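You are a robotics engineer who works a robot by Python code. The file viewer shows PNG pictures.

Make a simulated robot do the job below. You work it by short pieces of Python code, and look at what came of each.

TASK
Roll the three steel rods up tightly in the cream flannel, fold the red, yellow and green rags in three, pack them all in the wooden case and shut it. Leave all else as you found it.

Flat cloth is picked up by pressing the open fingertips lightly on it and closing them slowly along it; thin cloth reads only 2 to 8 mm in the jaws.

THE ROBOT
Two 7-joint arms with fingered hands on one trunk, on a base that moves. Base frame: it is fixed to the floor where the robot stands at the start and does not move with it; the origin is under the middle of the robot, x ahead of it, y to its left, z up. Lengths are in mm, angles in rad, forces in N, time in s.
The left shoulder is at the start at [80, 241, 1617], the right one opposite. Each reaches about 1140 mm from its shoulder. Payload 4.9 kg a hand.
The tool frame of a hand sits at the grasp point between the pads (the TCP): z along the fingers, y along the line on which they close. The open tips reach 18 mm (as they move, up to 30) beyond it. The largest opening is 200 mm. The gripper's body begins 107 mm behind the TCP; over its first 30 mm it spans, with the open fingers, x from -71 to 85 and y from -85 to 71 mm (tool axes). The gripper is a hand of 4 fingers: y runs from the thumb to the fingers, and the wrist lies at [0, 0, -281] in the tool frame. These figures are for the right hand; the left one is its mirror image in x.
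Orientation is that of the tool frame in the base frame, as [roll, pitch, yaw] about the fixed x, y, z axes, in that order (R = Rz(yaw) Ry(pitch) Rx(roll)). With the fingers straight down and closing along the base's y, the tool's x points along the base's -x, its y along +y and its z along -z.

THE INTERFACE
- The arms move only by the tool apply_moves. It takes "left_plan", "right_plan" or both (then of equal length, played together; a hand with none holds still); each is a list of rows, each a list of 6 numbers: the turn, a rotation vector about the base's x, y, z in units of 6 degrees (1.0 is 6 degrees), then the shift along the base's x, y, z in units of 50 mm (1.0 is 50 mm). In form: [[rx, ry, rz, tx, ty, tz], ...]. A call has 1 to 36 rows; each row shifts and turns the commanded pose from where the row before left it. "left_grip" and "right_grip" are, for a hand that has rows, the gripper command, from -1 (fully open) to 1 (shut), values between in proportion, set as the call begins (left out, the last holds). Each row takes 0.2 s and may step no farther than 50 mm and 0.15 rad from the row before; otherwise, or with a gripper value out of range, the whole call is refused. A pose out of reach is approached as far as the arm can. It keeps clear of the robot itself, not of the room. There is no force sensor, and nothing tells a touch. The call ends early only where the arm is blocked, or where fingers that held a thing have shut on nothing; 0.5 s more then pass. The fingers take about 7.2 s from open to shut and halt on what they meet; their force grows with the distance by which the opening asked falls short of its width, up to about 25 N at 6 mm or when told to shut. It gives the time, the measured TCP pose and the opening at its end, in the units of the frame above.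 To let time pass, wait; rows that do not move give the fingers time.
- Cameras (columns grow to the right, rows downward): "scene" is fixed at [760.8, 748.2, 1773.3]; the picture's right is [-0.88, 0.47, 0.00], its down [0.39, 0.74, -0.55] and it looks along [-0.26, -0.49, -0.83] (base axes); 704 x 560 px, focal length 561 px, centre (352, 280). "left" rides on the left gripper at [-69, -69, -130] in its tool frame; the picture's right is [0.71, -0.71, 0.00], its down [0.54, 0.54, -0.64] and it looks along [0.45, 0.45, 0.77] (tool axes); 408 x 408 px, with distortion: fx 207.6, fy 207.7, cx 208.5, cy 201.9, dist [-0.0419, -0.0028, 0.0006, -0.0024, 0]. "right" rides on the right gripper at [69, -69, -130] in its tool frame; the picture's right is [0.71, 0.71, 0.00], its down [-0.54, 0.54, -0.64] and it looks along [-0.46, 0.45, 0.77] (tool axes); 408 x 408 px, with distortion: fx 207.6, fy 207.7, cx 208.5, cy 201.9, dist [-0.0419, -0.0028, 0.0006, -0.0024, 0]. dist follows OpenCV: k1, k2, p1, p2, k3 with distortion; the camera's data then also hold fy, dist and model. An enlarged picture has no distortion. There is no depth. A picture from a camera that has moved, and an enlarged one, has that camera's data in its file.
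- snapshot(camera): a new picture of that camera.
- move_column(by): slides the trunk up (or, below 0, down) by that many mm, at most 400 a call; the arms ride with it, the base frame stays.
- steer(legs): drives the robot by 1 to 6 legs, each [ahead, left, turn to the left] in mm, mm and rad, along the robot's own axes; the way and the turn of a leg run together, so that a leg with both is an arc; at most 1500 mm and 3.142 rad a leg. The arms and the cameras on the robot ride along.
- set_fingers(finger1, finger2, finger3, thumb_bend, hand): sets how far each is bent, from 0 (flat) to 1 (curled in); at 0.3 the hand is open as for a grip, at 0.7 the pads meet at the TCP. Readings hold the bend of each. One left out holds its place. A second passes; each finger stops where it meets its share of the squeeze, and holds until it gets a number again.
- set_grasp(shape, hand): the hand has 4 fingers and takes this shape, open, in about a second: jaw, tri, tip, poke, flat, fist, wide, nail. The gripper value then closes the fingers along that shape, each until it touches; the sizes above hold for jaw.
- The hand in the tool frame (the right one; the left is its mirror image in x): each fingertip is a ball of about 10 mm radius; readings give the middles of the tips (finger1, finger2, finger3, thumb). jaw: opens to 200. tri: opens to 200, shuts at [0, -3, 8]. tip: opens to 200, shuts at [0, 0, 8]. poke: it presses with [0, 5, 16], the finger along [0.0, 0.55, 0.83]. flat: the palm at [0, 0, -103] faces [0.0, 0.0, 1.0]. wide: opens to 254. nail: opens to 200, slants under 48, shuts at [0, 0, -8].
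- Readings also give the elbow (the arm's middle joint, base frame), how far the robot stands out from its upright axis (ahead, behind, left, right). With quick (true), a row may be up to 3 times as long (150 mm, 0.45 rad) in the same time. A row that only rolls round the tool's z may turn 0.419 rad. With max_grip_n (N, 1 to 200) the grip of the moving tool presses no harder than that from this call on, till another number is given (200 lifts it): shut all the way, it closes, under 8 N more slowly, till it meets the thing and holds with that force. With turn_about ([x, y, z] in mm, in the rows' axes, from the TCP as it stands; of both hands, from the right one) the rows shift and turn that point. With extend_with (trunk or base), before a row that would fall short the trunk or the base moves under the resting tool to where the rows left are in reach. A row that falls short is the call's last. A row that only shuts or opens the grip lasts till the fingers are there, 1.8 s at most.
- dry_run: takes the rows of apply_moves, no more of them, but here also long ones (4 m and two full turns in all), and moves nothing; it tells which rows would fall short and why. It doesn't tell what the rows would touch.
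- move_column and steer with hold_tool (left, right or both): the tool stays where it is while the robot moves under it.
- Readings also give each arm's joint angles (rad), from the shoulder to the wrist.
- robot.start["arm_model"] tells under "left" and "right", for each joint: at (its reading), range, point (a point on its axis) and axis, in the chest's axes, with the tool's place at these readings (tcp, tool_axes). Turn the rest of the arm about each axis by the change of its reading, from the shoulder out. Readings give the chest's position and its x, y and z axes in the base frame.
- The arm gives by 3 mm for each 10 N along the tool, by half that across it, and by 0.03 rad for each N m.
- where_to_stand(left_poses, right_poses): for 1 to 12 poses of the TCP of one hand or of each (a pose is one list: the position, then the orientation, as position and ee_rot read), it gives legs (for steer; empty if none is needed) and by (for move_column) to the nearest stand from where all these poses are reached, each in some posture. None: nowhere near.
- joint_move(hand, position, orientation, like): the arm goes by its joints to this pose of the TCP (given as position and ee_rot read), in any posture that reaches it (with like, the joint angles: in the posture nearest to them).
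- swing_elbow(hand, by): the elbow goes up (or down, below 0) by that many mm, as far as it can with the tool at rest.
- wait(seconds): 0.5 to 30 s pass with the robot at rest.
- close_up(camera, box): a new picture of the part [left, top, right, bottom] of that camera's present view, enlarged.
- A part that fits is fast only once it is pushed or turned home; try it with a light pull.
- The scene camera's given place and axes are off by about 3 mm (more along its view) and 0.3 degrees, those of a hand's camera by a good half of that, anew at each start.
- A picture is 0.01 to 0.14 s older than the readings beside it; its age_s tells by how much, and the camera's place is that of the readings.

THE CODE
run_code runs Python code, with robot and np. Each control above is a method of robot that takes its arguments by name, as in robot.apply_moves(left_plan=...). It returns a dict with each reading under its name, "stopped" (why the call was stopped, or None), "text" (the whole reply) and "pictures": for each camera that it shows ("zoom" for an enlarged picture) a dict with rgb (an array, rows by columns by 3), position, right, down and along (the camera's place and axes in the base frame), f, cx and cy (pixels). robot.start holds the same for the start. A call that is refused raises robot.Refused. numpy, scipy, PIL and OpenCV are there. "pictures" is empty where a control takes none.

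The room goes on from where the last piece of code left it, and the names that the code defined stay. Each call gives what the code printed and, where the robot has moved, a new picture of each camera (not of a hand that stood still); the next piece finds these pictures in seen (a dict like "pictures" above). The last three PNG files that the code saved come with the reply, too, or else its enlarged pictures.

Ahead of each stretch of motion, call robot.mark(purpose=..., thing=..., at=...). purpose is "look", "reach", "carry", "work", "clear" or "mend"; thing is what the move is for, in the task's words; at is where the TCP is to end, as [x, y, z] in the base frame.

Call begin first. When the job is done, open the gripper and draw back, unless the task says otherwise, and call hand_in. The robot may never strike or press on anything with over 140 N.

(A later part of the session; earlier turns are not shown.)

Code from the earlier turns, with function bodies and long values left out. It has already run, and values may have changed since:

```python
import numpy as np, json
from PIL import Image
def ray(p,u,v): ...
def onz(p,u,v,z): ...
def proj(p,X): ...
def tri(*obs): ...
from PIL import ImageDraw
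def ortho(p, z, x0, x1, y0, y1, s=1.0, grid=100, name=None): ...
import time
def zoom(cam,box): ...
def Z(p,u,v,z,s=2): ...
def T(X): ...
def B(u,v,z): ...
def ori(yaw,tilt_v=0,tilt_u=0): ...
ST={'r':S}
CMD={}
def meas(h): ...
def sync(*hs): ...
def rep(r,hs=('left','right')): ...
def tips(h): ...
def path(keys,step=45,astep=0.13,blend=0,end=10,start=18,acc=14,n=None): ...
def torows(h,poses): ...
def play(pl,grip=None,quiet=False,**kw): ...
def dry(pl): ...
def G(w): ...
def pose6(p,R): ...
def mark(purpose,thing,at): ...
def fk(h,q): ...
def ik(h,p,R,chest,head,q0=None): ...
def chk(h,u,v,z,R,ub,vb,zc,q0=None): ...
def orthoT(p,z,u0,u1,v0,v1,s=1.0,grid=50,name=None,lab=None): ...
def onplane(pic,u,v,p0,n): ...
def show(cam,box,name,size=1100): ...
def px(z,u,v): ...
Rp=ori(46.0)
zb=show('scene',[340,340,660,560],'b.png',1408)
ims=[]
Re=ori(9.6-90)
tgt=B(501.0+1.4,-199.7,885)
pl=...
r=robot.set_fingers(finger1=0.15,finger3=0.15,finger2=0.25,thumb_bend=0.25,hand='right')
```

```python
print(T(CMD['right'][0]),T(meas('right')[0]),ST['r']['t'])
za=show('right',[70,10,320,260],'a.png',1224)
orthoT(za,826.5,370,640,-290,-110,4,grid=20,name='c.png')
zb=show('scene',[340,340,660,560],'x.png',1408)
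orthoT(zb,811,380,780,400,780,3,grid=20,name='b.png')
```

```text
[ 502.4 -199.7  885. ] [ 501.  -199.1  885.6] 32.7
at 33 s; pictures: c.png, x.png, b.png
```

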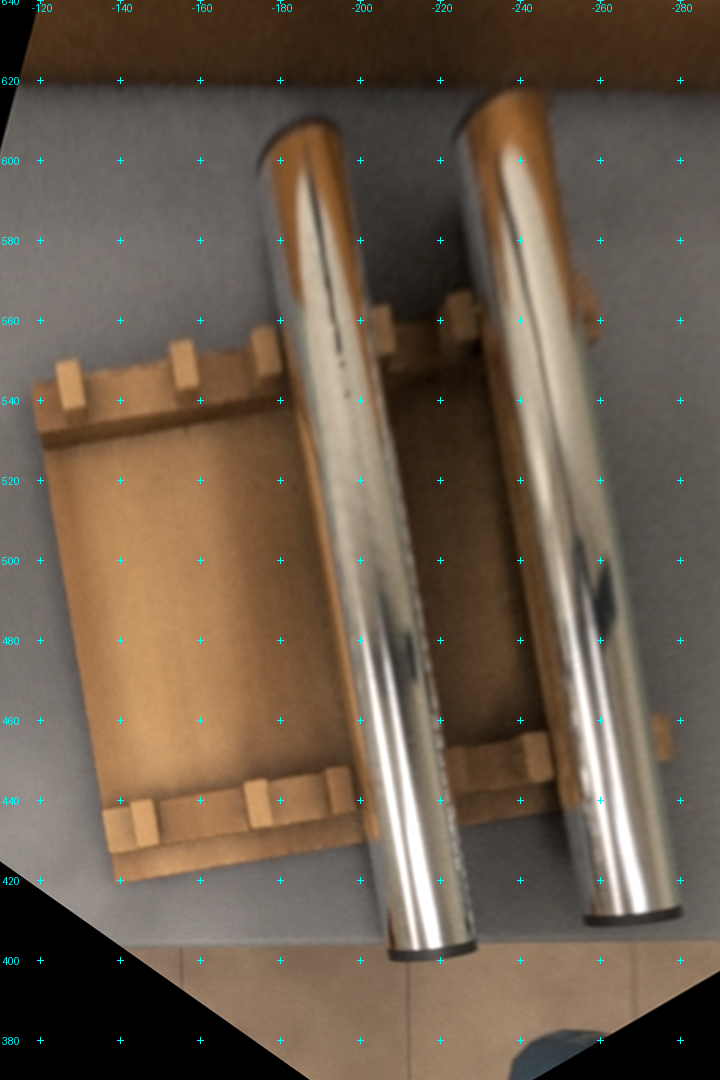

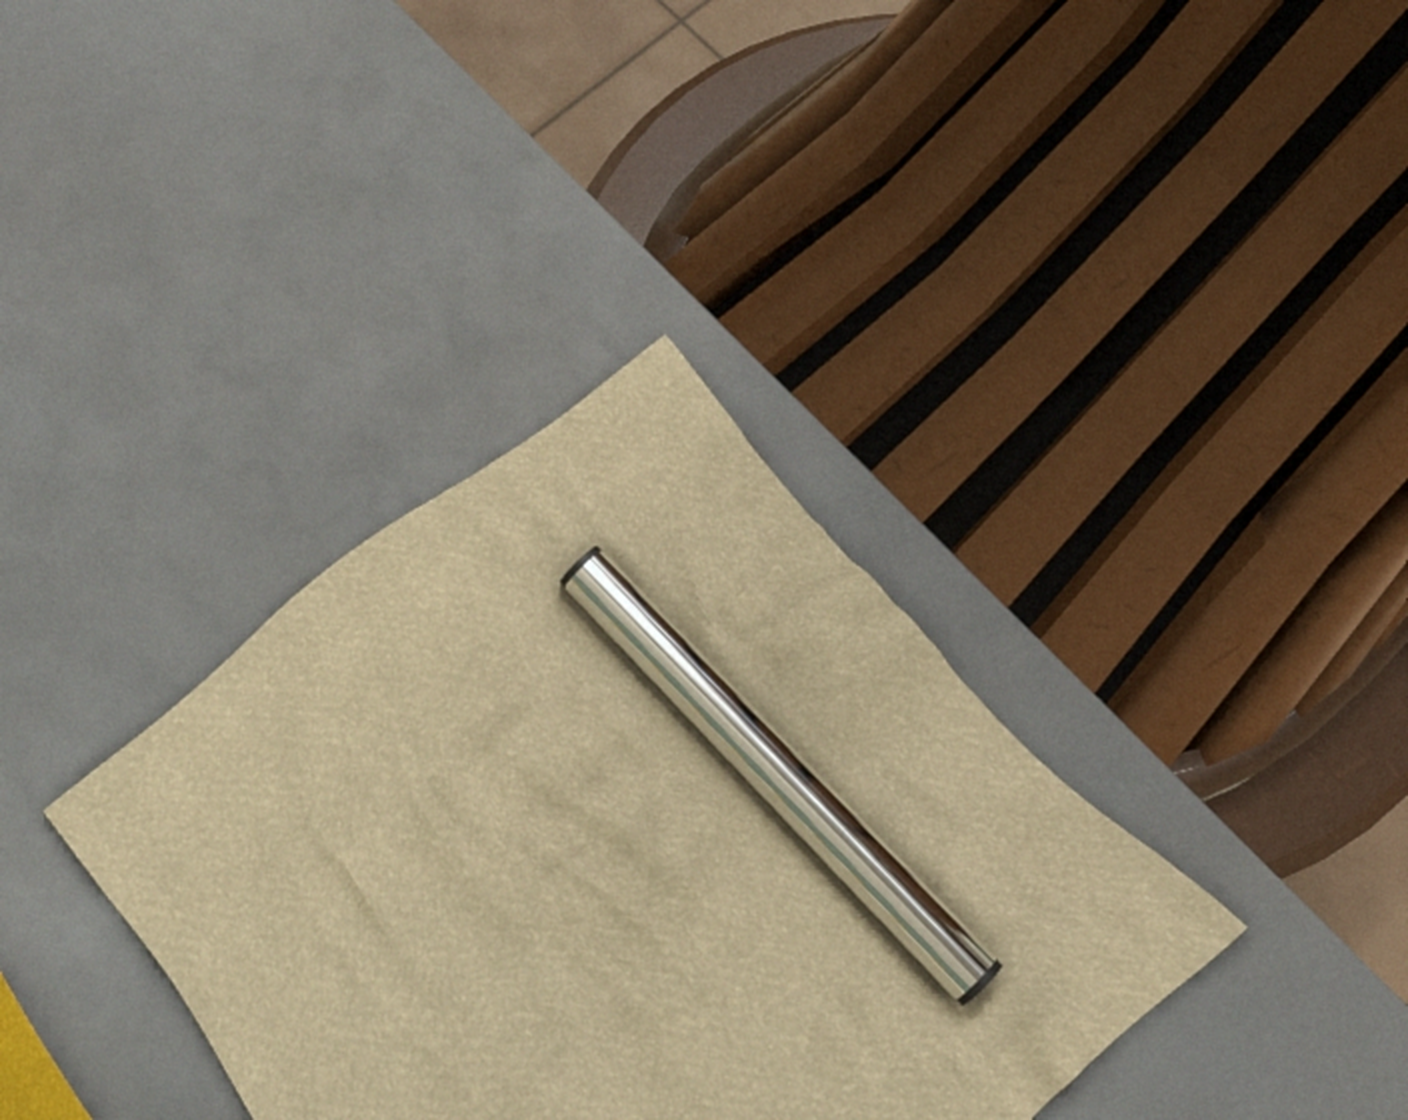

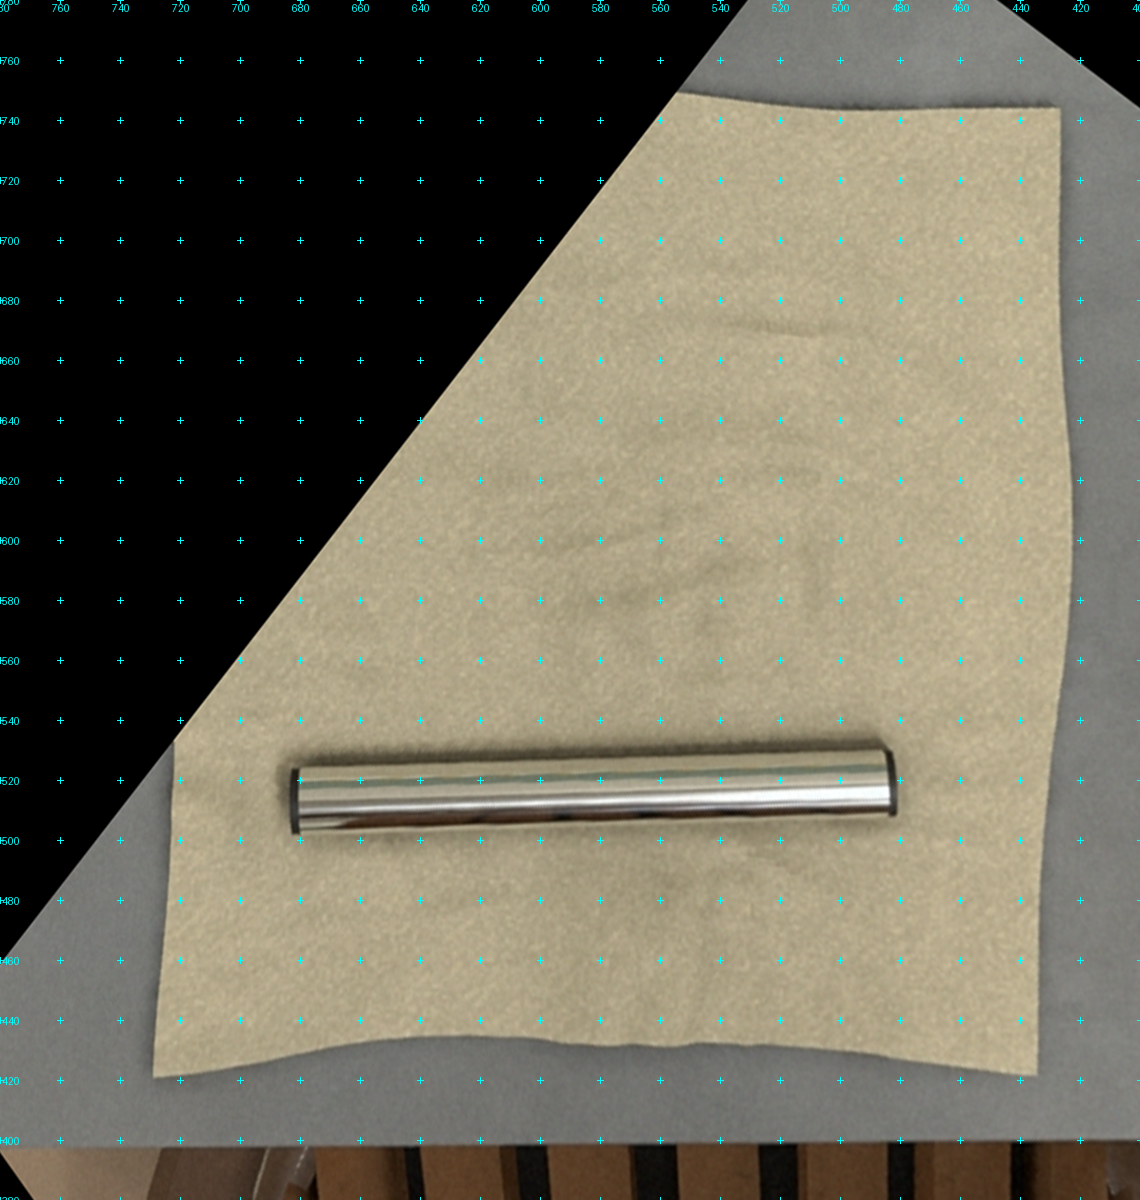

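```python
tgt=B(503.5,-200.7,836.8)
mark('reach','steel rod',tgt)
r=play(path({'right':[(B(503.5,-200.7,860),Re),(tgt,Re)]},step=16,start=8,end=4,acc=5,blend=5),max_grip_n=14)
print(r['right_fingertips'])
r=robot.set_fingers(finger2=0.36,thumb_bend=0.36,hand='right');rep(r,['right']);print(r['right_fingertips'],tips('right'))
za=show('right',[0,0,408,408],'a.png',1224)
zb=show('scene',[205,145,330,245],'b.png',1408)
```

```text
right t=34.2 T [ 502.5 -200.   837.4] err [-1.   0.7  0.6] rot err 0.2 w 159.4 fingers bend [0.15, 0.25, 0.15, 0.25] q [1.682, 0.878, -1.62, 1.388, 0.894, -1.414, -0.393]
[[132.5, -0.1, -5.3], [0.1, 117.1, 5.1], [-131.7, 1.1, -5.3], [0.3, -114.2, 3.6]]
right t=35.5 T [ 502.6 -199.9  837.7] err [-0.9  0.8  0.9] rot err 0.1 w 158.1 fingers bend [0.15, 0.32, 0.15, 0.22] q [1.682, 0.878, -1.62, 1.388, 0.892, -1.414, -0.393]
[[132.5, -0.1, -5.3], [-1.0, 104.5, 7.0], [-131.7, 1.1, -5.3], [0.6, -112.0, 5.6]] [[ 480.2  -69.3  843.3]
 [ 605.8 -183.3  830.7]
 [ 525.8 -329.5  842.7]
 [ 392.1 -218.1  832.1]]
at 35 s; pictures: scene, right, a.png, b.png
```

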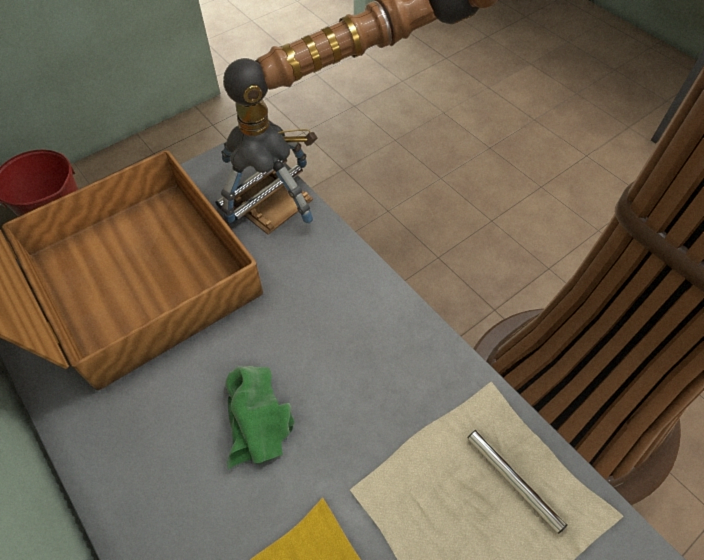

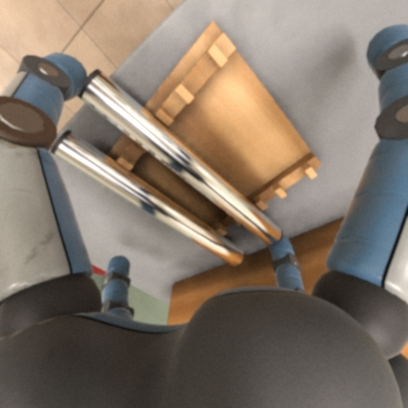

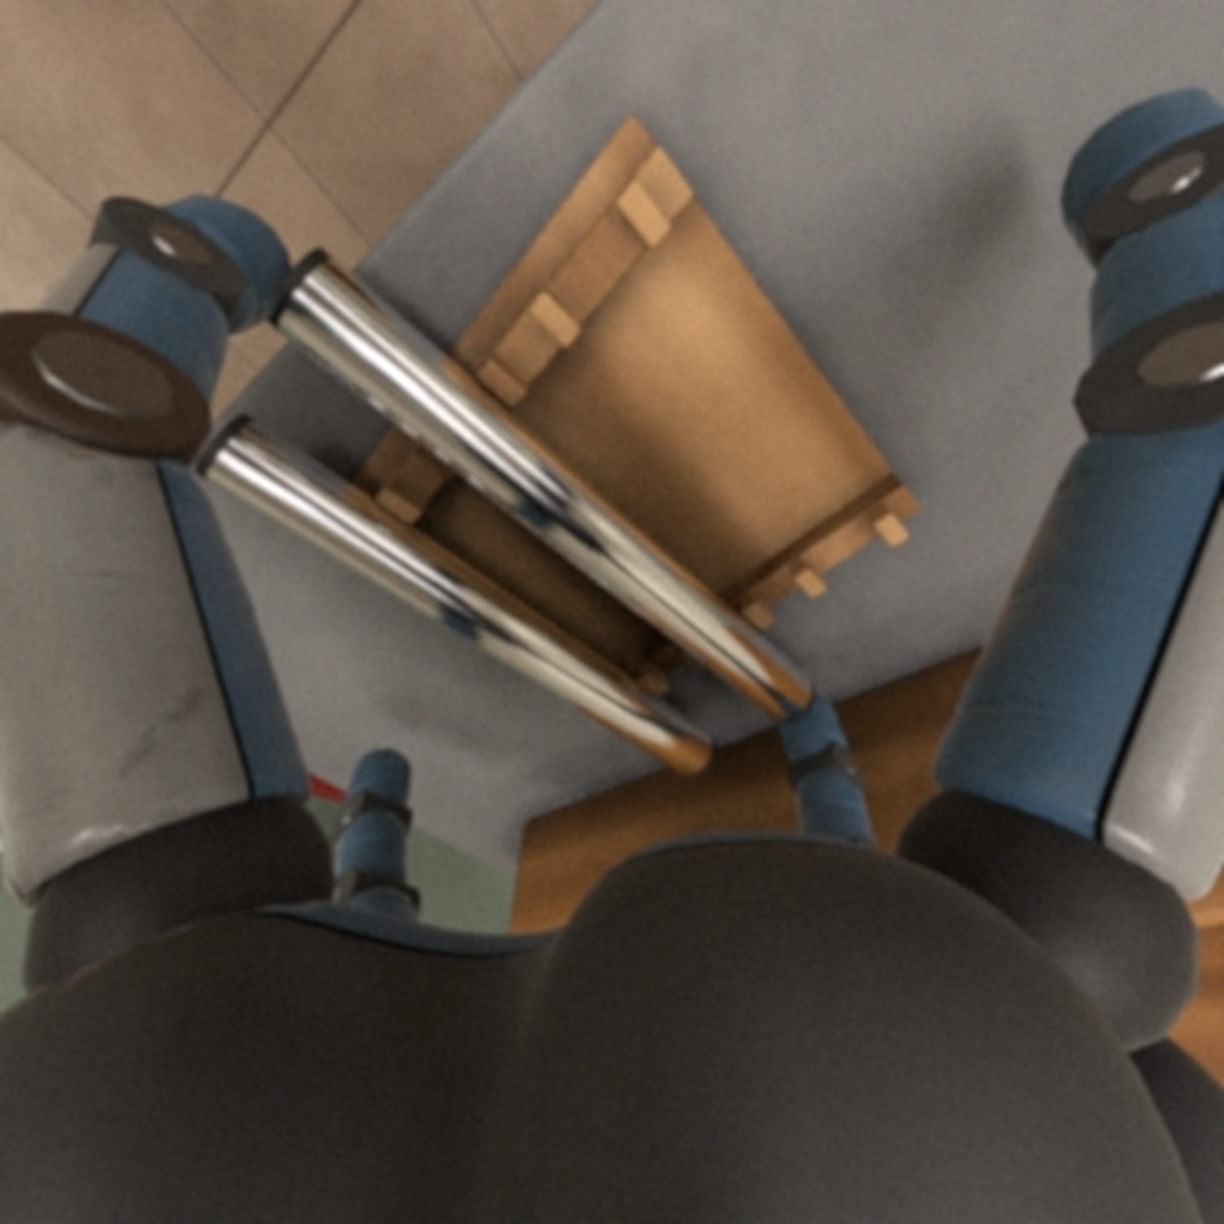

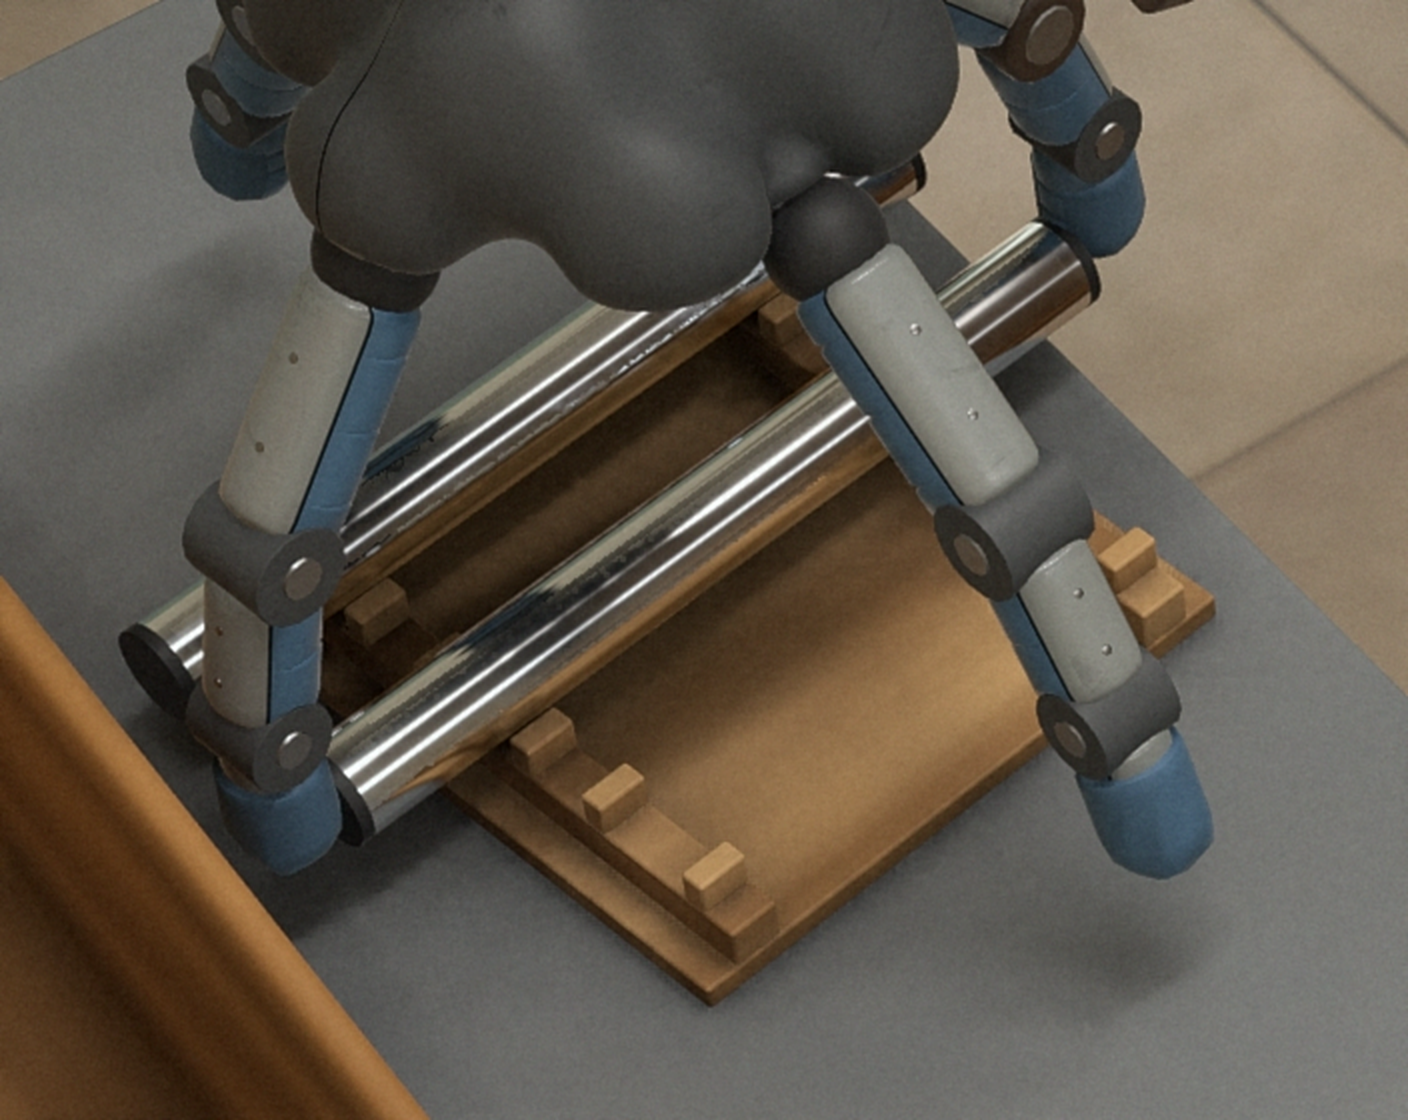

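```python
mark('carry','steel rod',B(539,581,823))
r=play(path({'right':[(B(503.5,-200.7,857),Re)]},step=8,start=4,end=6,acc=3));print(r['right_fingertips'],tips('right'))
za=show('right',[0,0,408,408],'a.png',1224)
zb=show('scene',[205,145,330,245],'b.png',1408)
```

```text
right t=36.7 T [ 502.1 -200.3  858.2] err [-1.4  0.4  1.2] rot err 0.2 w 154.9 fingers bend [0.15, 0.31, 0.15, 0.31] q [1.695, 0.902, -1.623, 1.431, 0.911, -1.442, -0.372]
[[132.5, -0.1, -5.3], [1.3, 108.2, 5.5], [-131.7, 1.1, -5.3], [0.0, -106.2, 7.5]] [[ 479.7  -69.7  863.8]
 [ 608.5 -180.8  852.9]
 [ 525.3 -330.   863.2]
 [ 397.4 -218.2  850.5]]
at 37 s; pictures: scene, right, a.png, b.png
```

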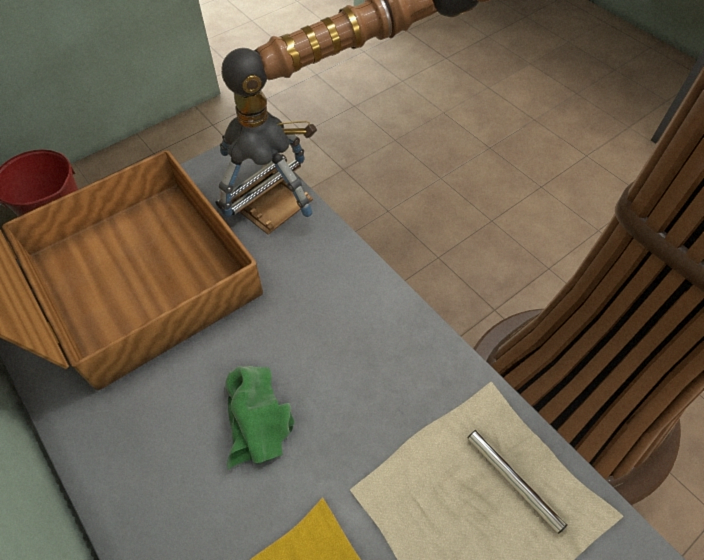

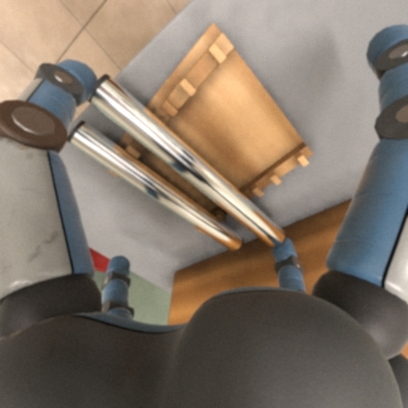

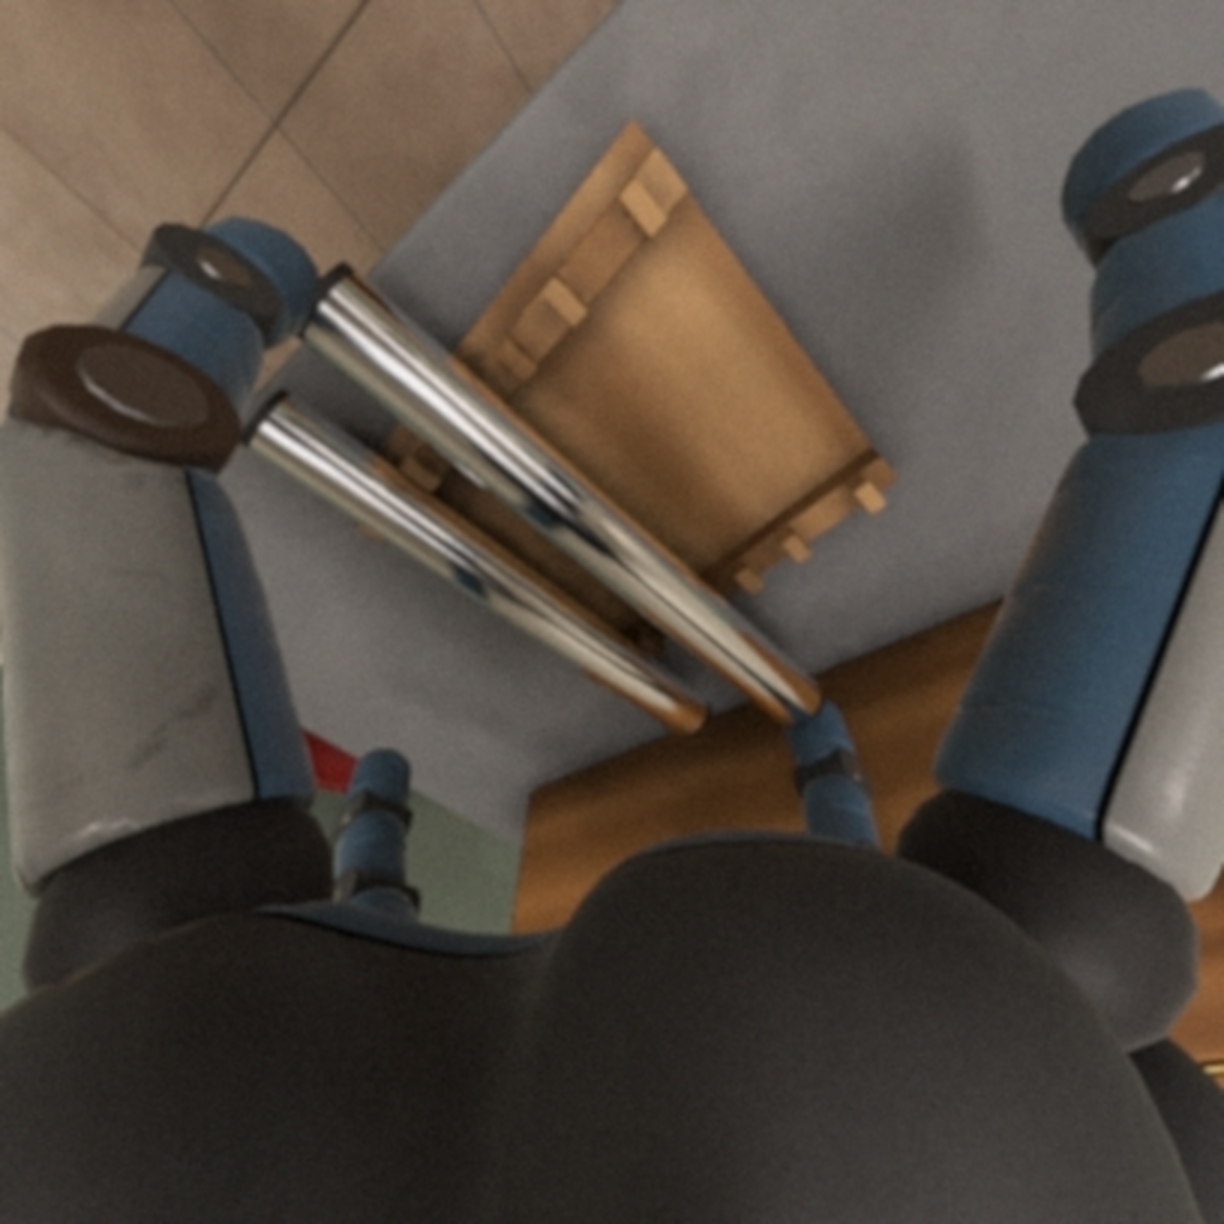

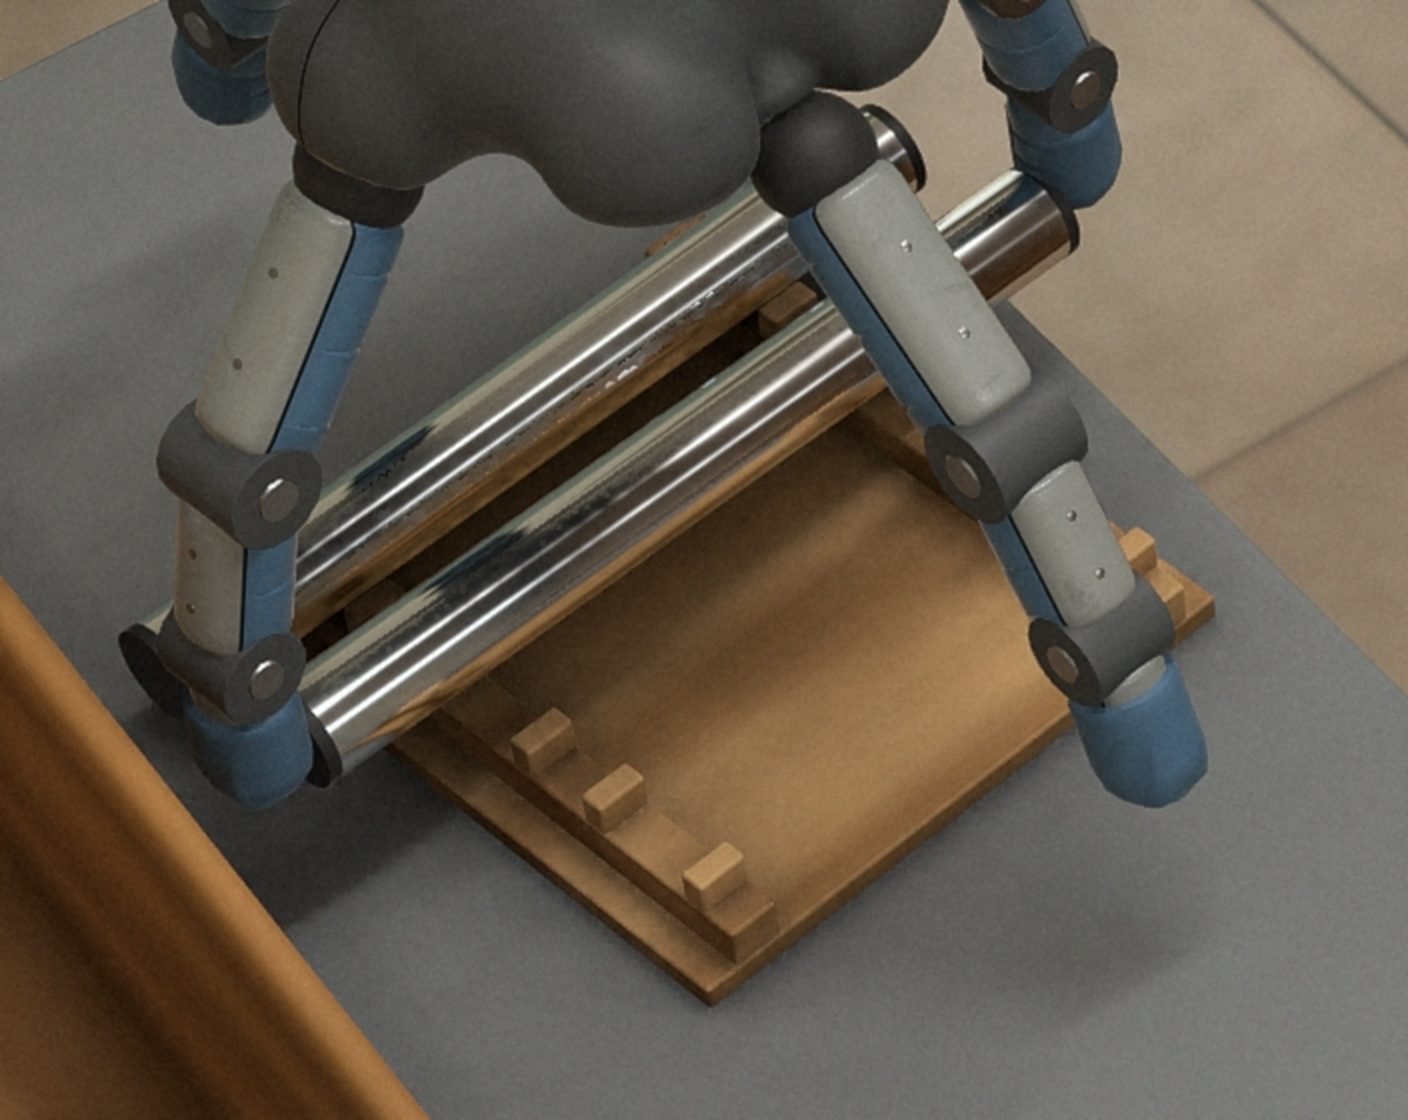

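```python
z1=show('right',[70,60,140,130],'a.png',816)
z2=show('right',[235,205,305,275],'b.png',816)
p,R=meas('right')
W=np.array([p+R.apply(t) for t in ST['r']['right_fingertips']])
im=Image.fromarray(zb['rgb']).resize((1408,1120),Image.LANCZOS);dr=ImageDraw.Draw(im)
for w in W:
    c=proj(zb,w)[0]*2;rr=zb['f']*2*10/((w-zb['position'])@zb['along'])
    dr.ellipse([c[0]-rr,c[1]-rr,c[0]+rr,c[1]+rr],outline=(255,0,0))
im.save('c.png')
print(T(tri(px(za,321,303),px(zb,1046,210))[0]))
```

```text
[ 401.9 -216.6  842.8]
at 37 s; pictures: a.png, b.png, c.png
```

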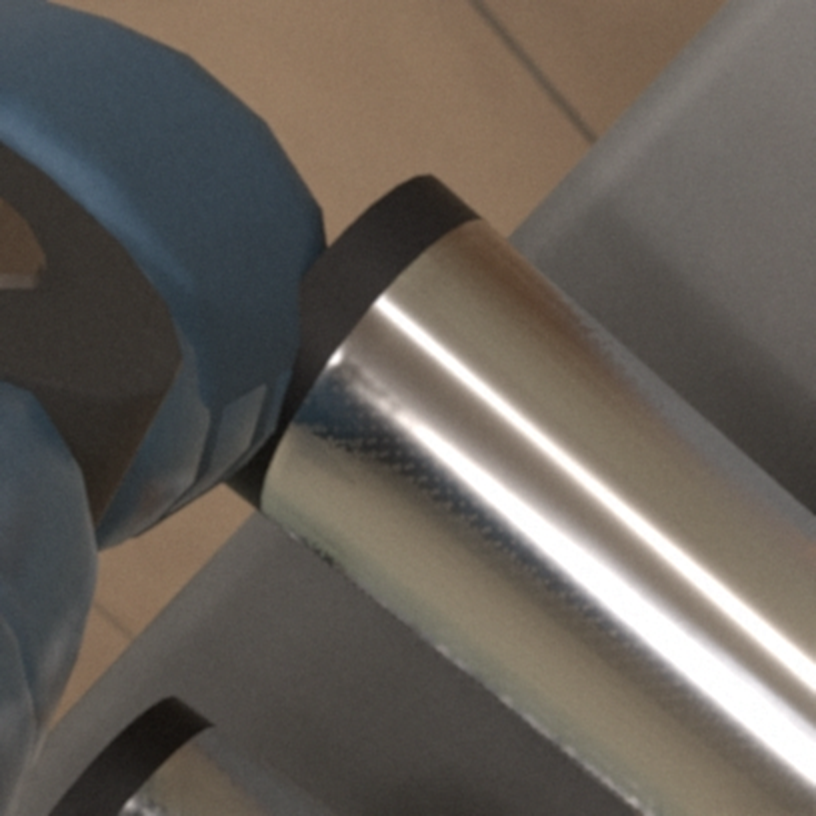

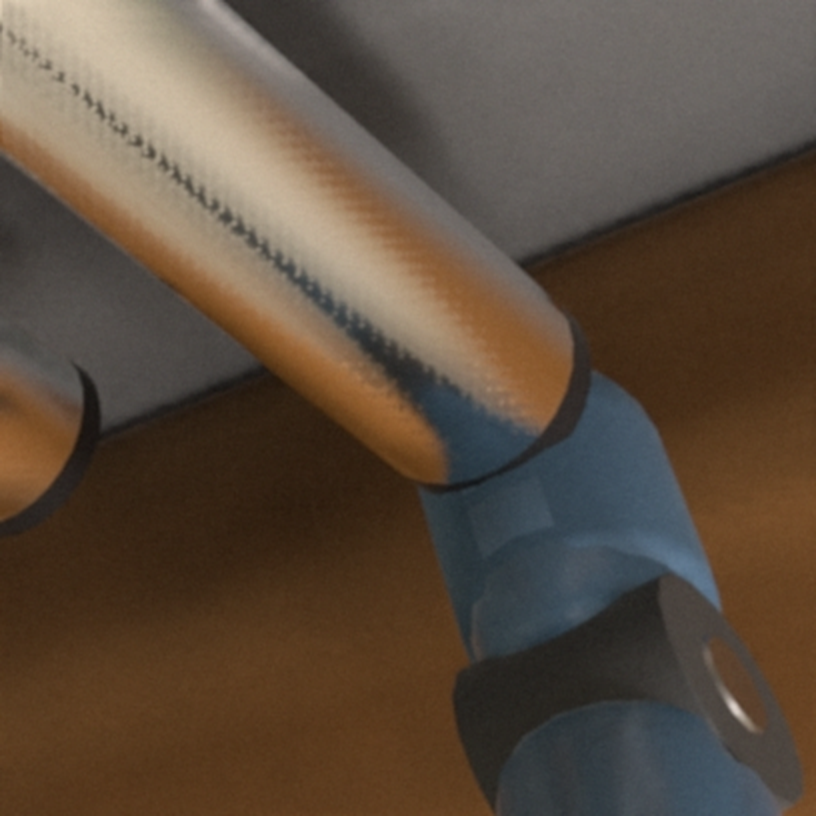

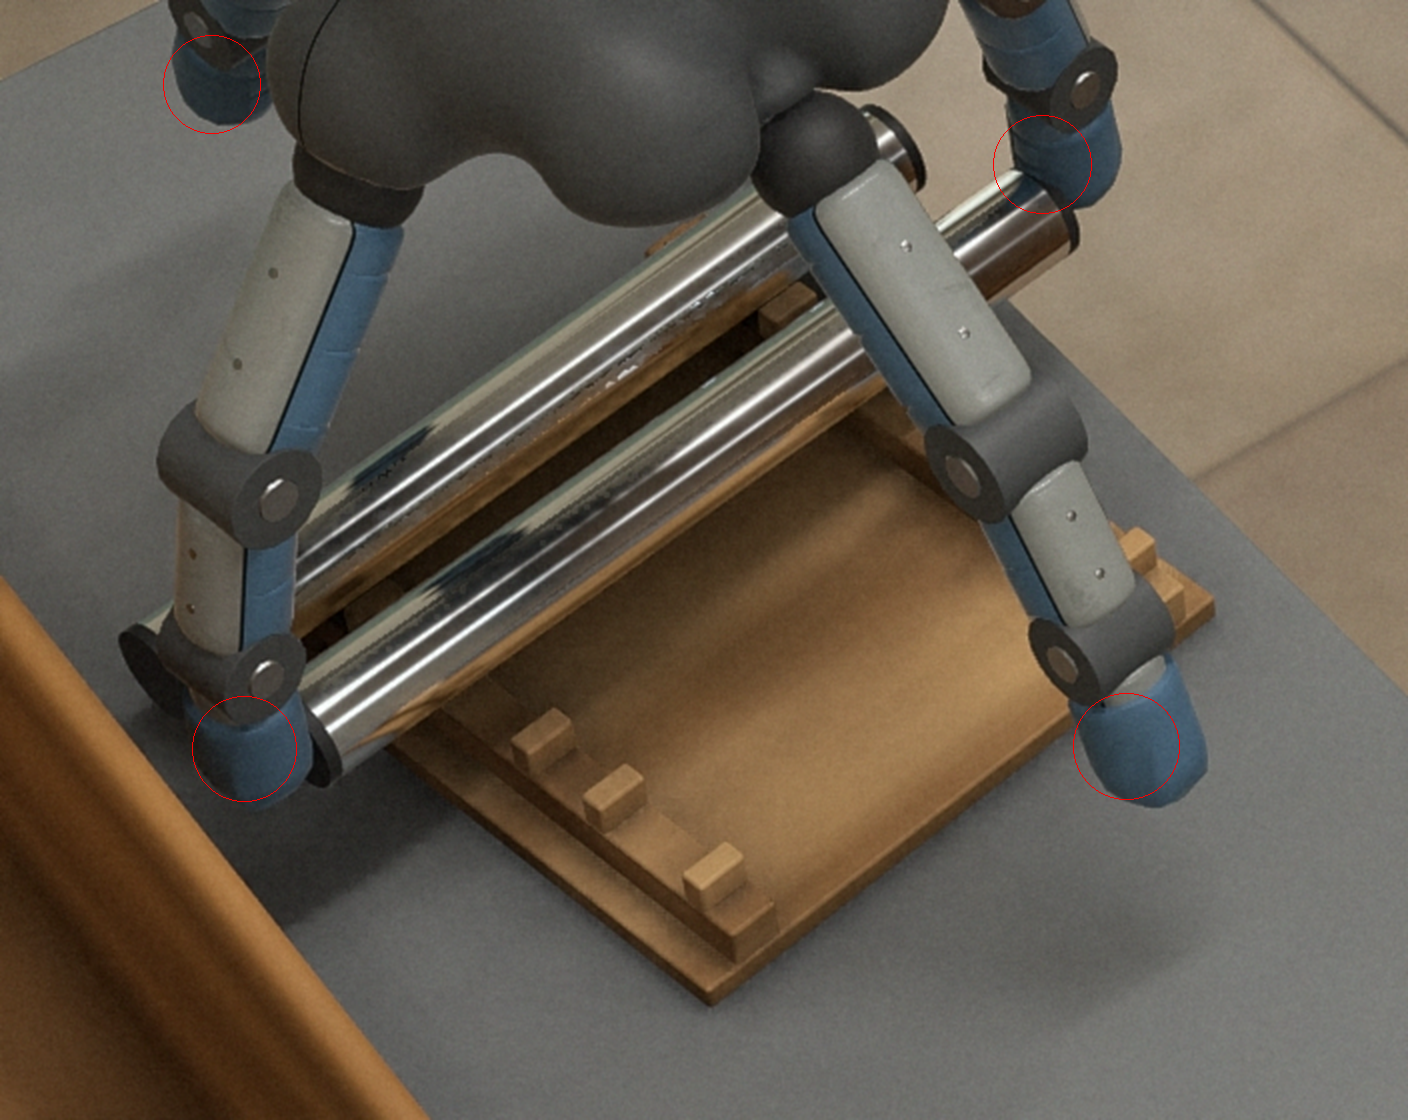

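```python
pl=path({'right':[(B(505,-190,866),Re),(B(505,-60,862),Re),(B(510,20,850),ori(-76))]},blend=8,step=30,start=6,end=12,acc=6)
r=play(pl);print(r['right_fingertips'],tips('right'))
z1b=show('right',[70,60,140,130],'a.png',816)
z2b=show('right',[235,205,305,275],'b.png',816)
```

```text
right t=39.9 T [508.8  20.  850.4] err [-1.2  0.   0.4] rot err 0.3 w 154.9 fingers bend [0.15, 0.31, 0.15, 0.31] q [1.752, 0.756, -1.854, 1.827, 0.719, -1.566, -0.044]
[[132.5, -0.1, -5.3], [1.3, 108.2, 5.5], [-131.7, 1.1, -5.3], [0.0, -106.2, 7.5]] [[ 477.1  148.7  856. ]
 [ 613.6   47.   845.3]
 [ 541.1 -107.6  855.4]
 [ 405.6   -5.2  842.5]]
at 40 s; pictures: scene, right, a.png, b.png
```

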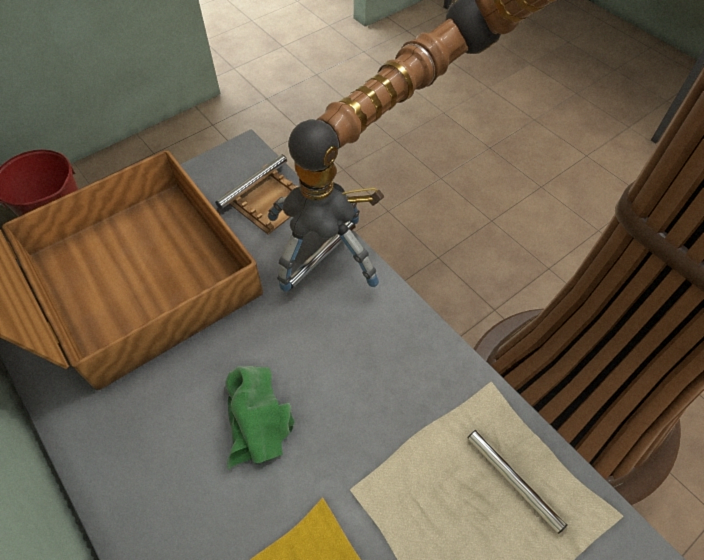

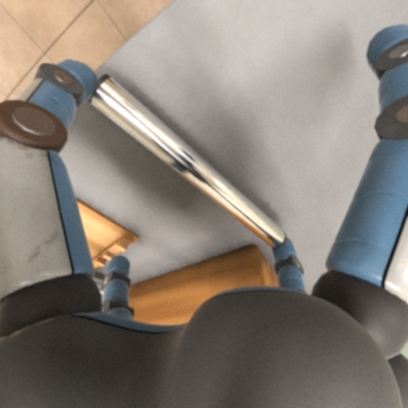

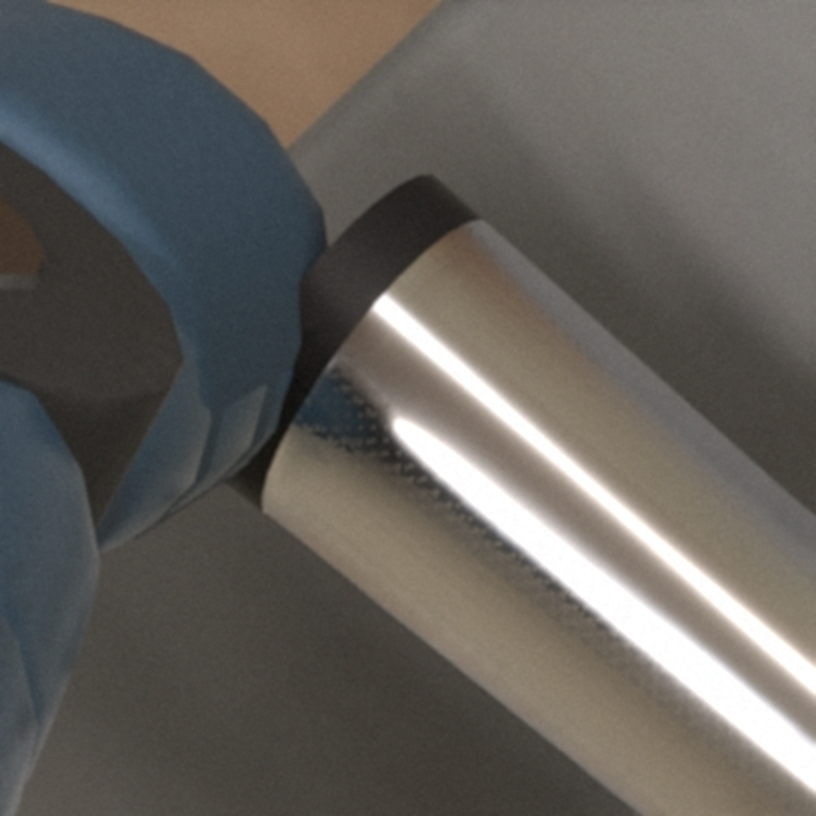

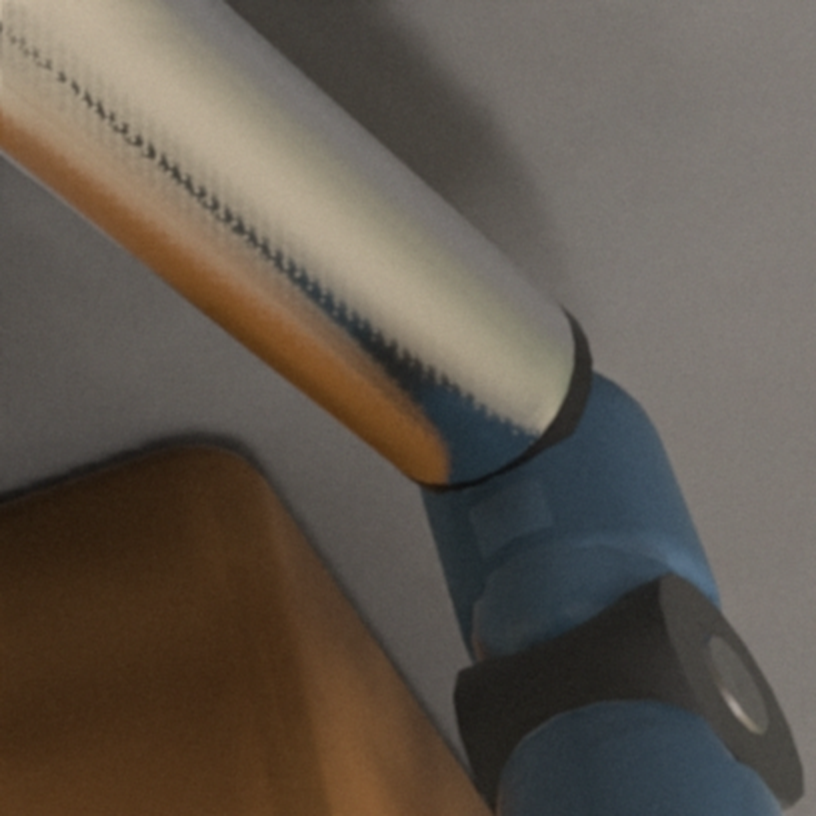

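```python
Rq=ori(0.5)
tgt=B(547,580,836)
pl=path({'right':[(B(540,300,868),ori(-35)),(B(552,540,866),ori(-2)),(B(549,580,856),Rq),(tgt,Rq)]},blend=12,step=42,start=12,end=5,acc=7)
print(len(pl['right']))
r=play(pl);print(r['right_fingertips'],tips('right'))
za=show('right',[40,40,320,320],'a.png',1224)
zb=show('scene',[440,400,620,550],'b.png',1408)
orthoT(zb,811,470,600,450,720,5,grid=10,name='c.png')
```

```text
19
right t=44.8 T [545.7 580.5 836.8] err [-1.3  0.5  0.8] rot err 0.2 w 154.9 fingers bend [0.15, 0.31, 0.15, 0.31] q [0.398, 0.67, -1.611, 1.62, 0.667, -1.581, -0.346]
[[132.5, -0.1, -5.3], [1.3, 108.2, 5.5], [-131.7, 1.1, -5.3], [0.0, -106.2, 7.5]] [[413.2 579.  841.8]
 [543.3 688.6 831.3]
 [677.3 582.9 842.4]
 [546.8 474.3 829.3]]
at 45 s; pictures: scene, right, a.png, b.png, c.png
```

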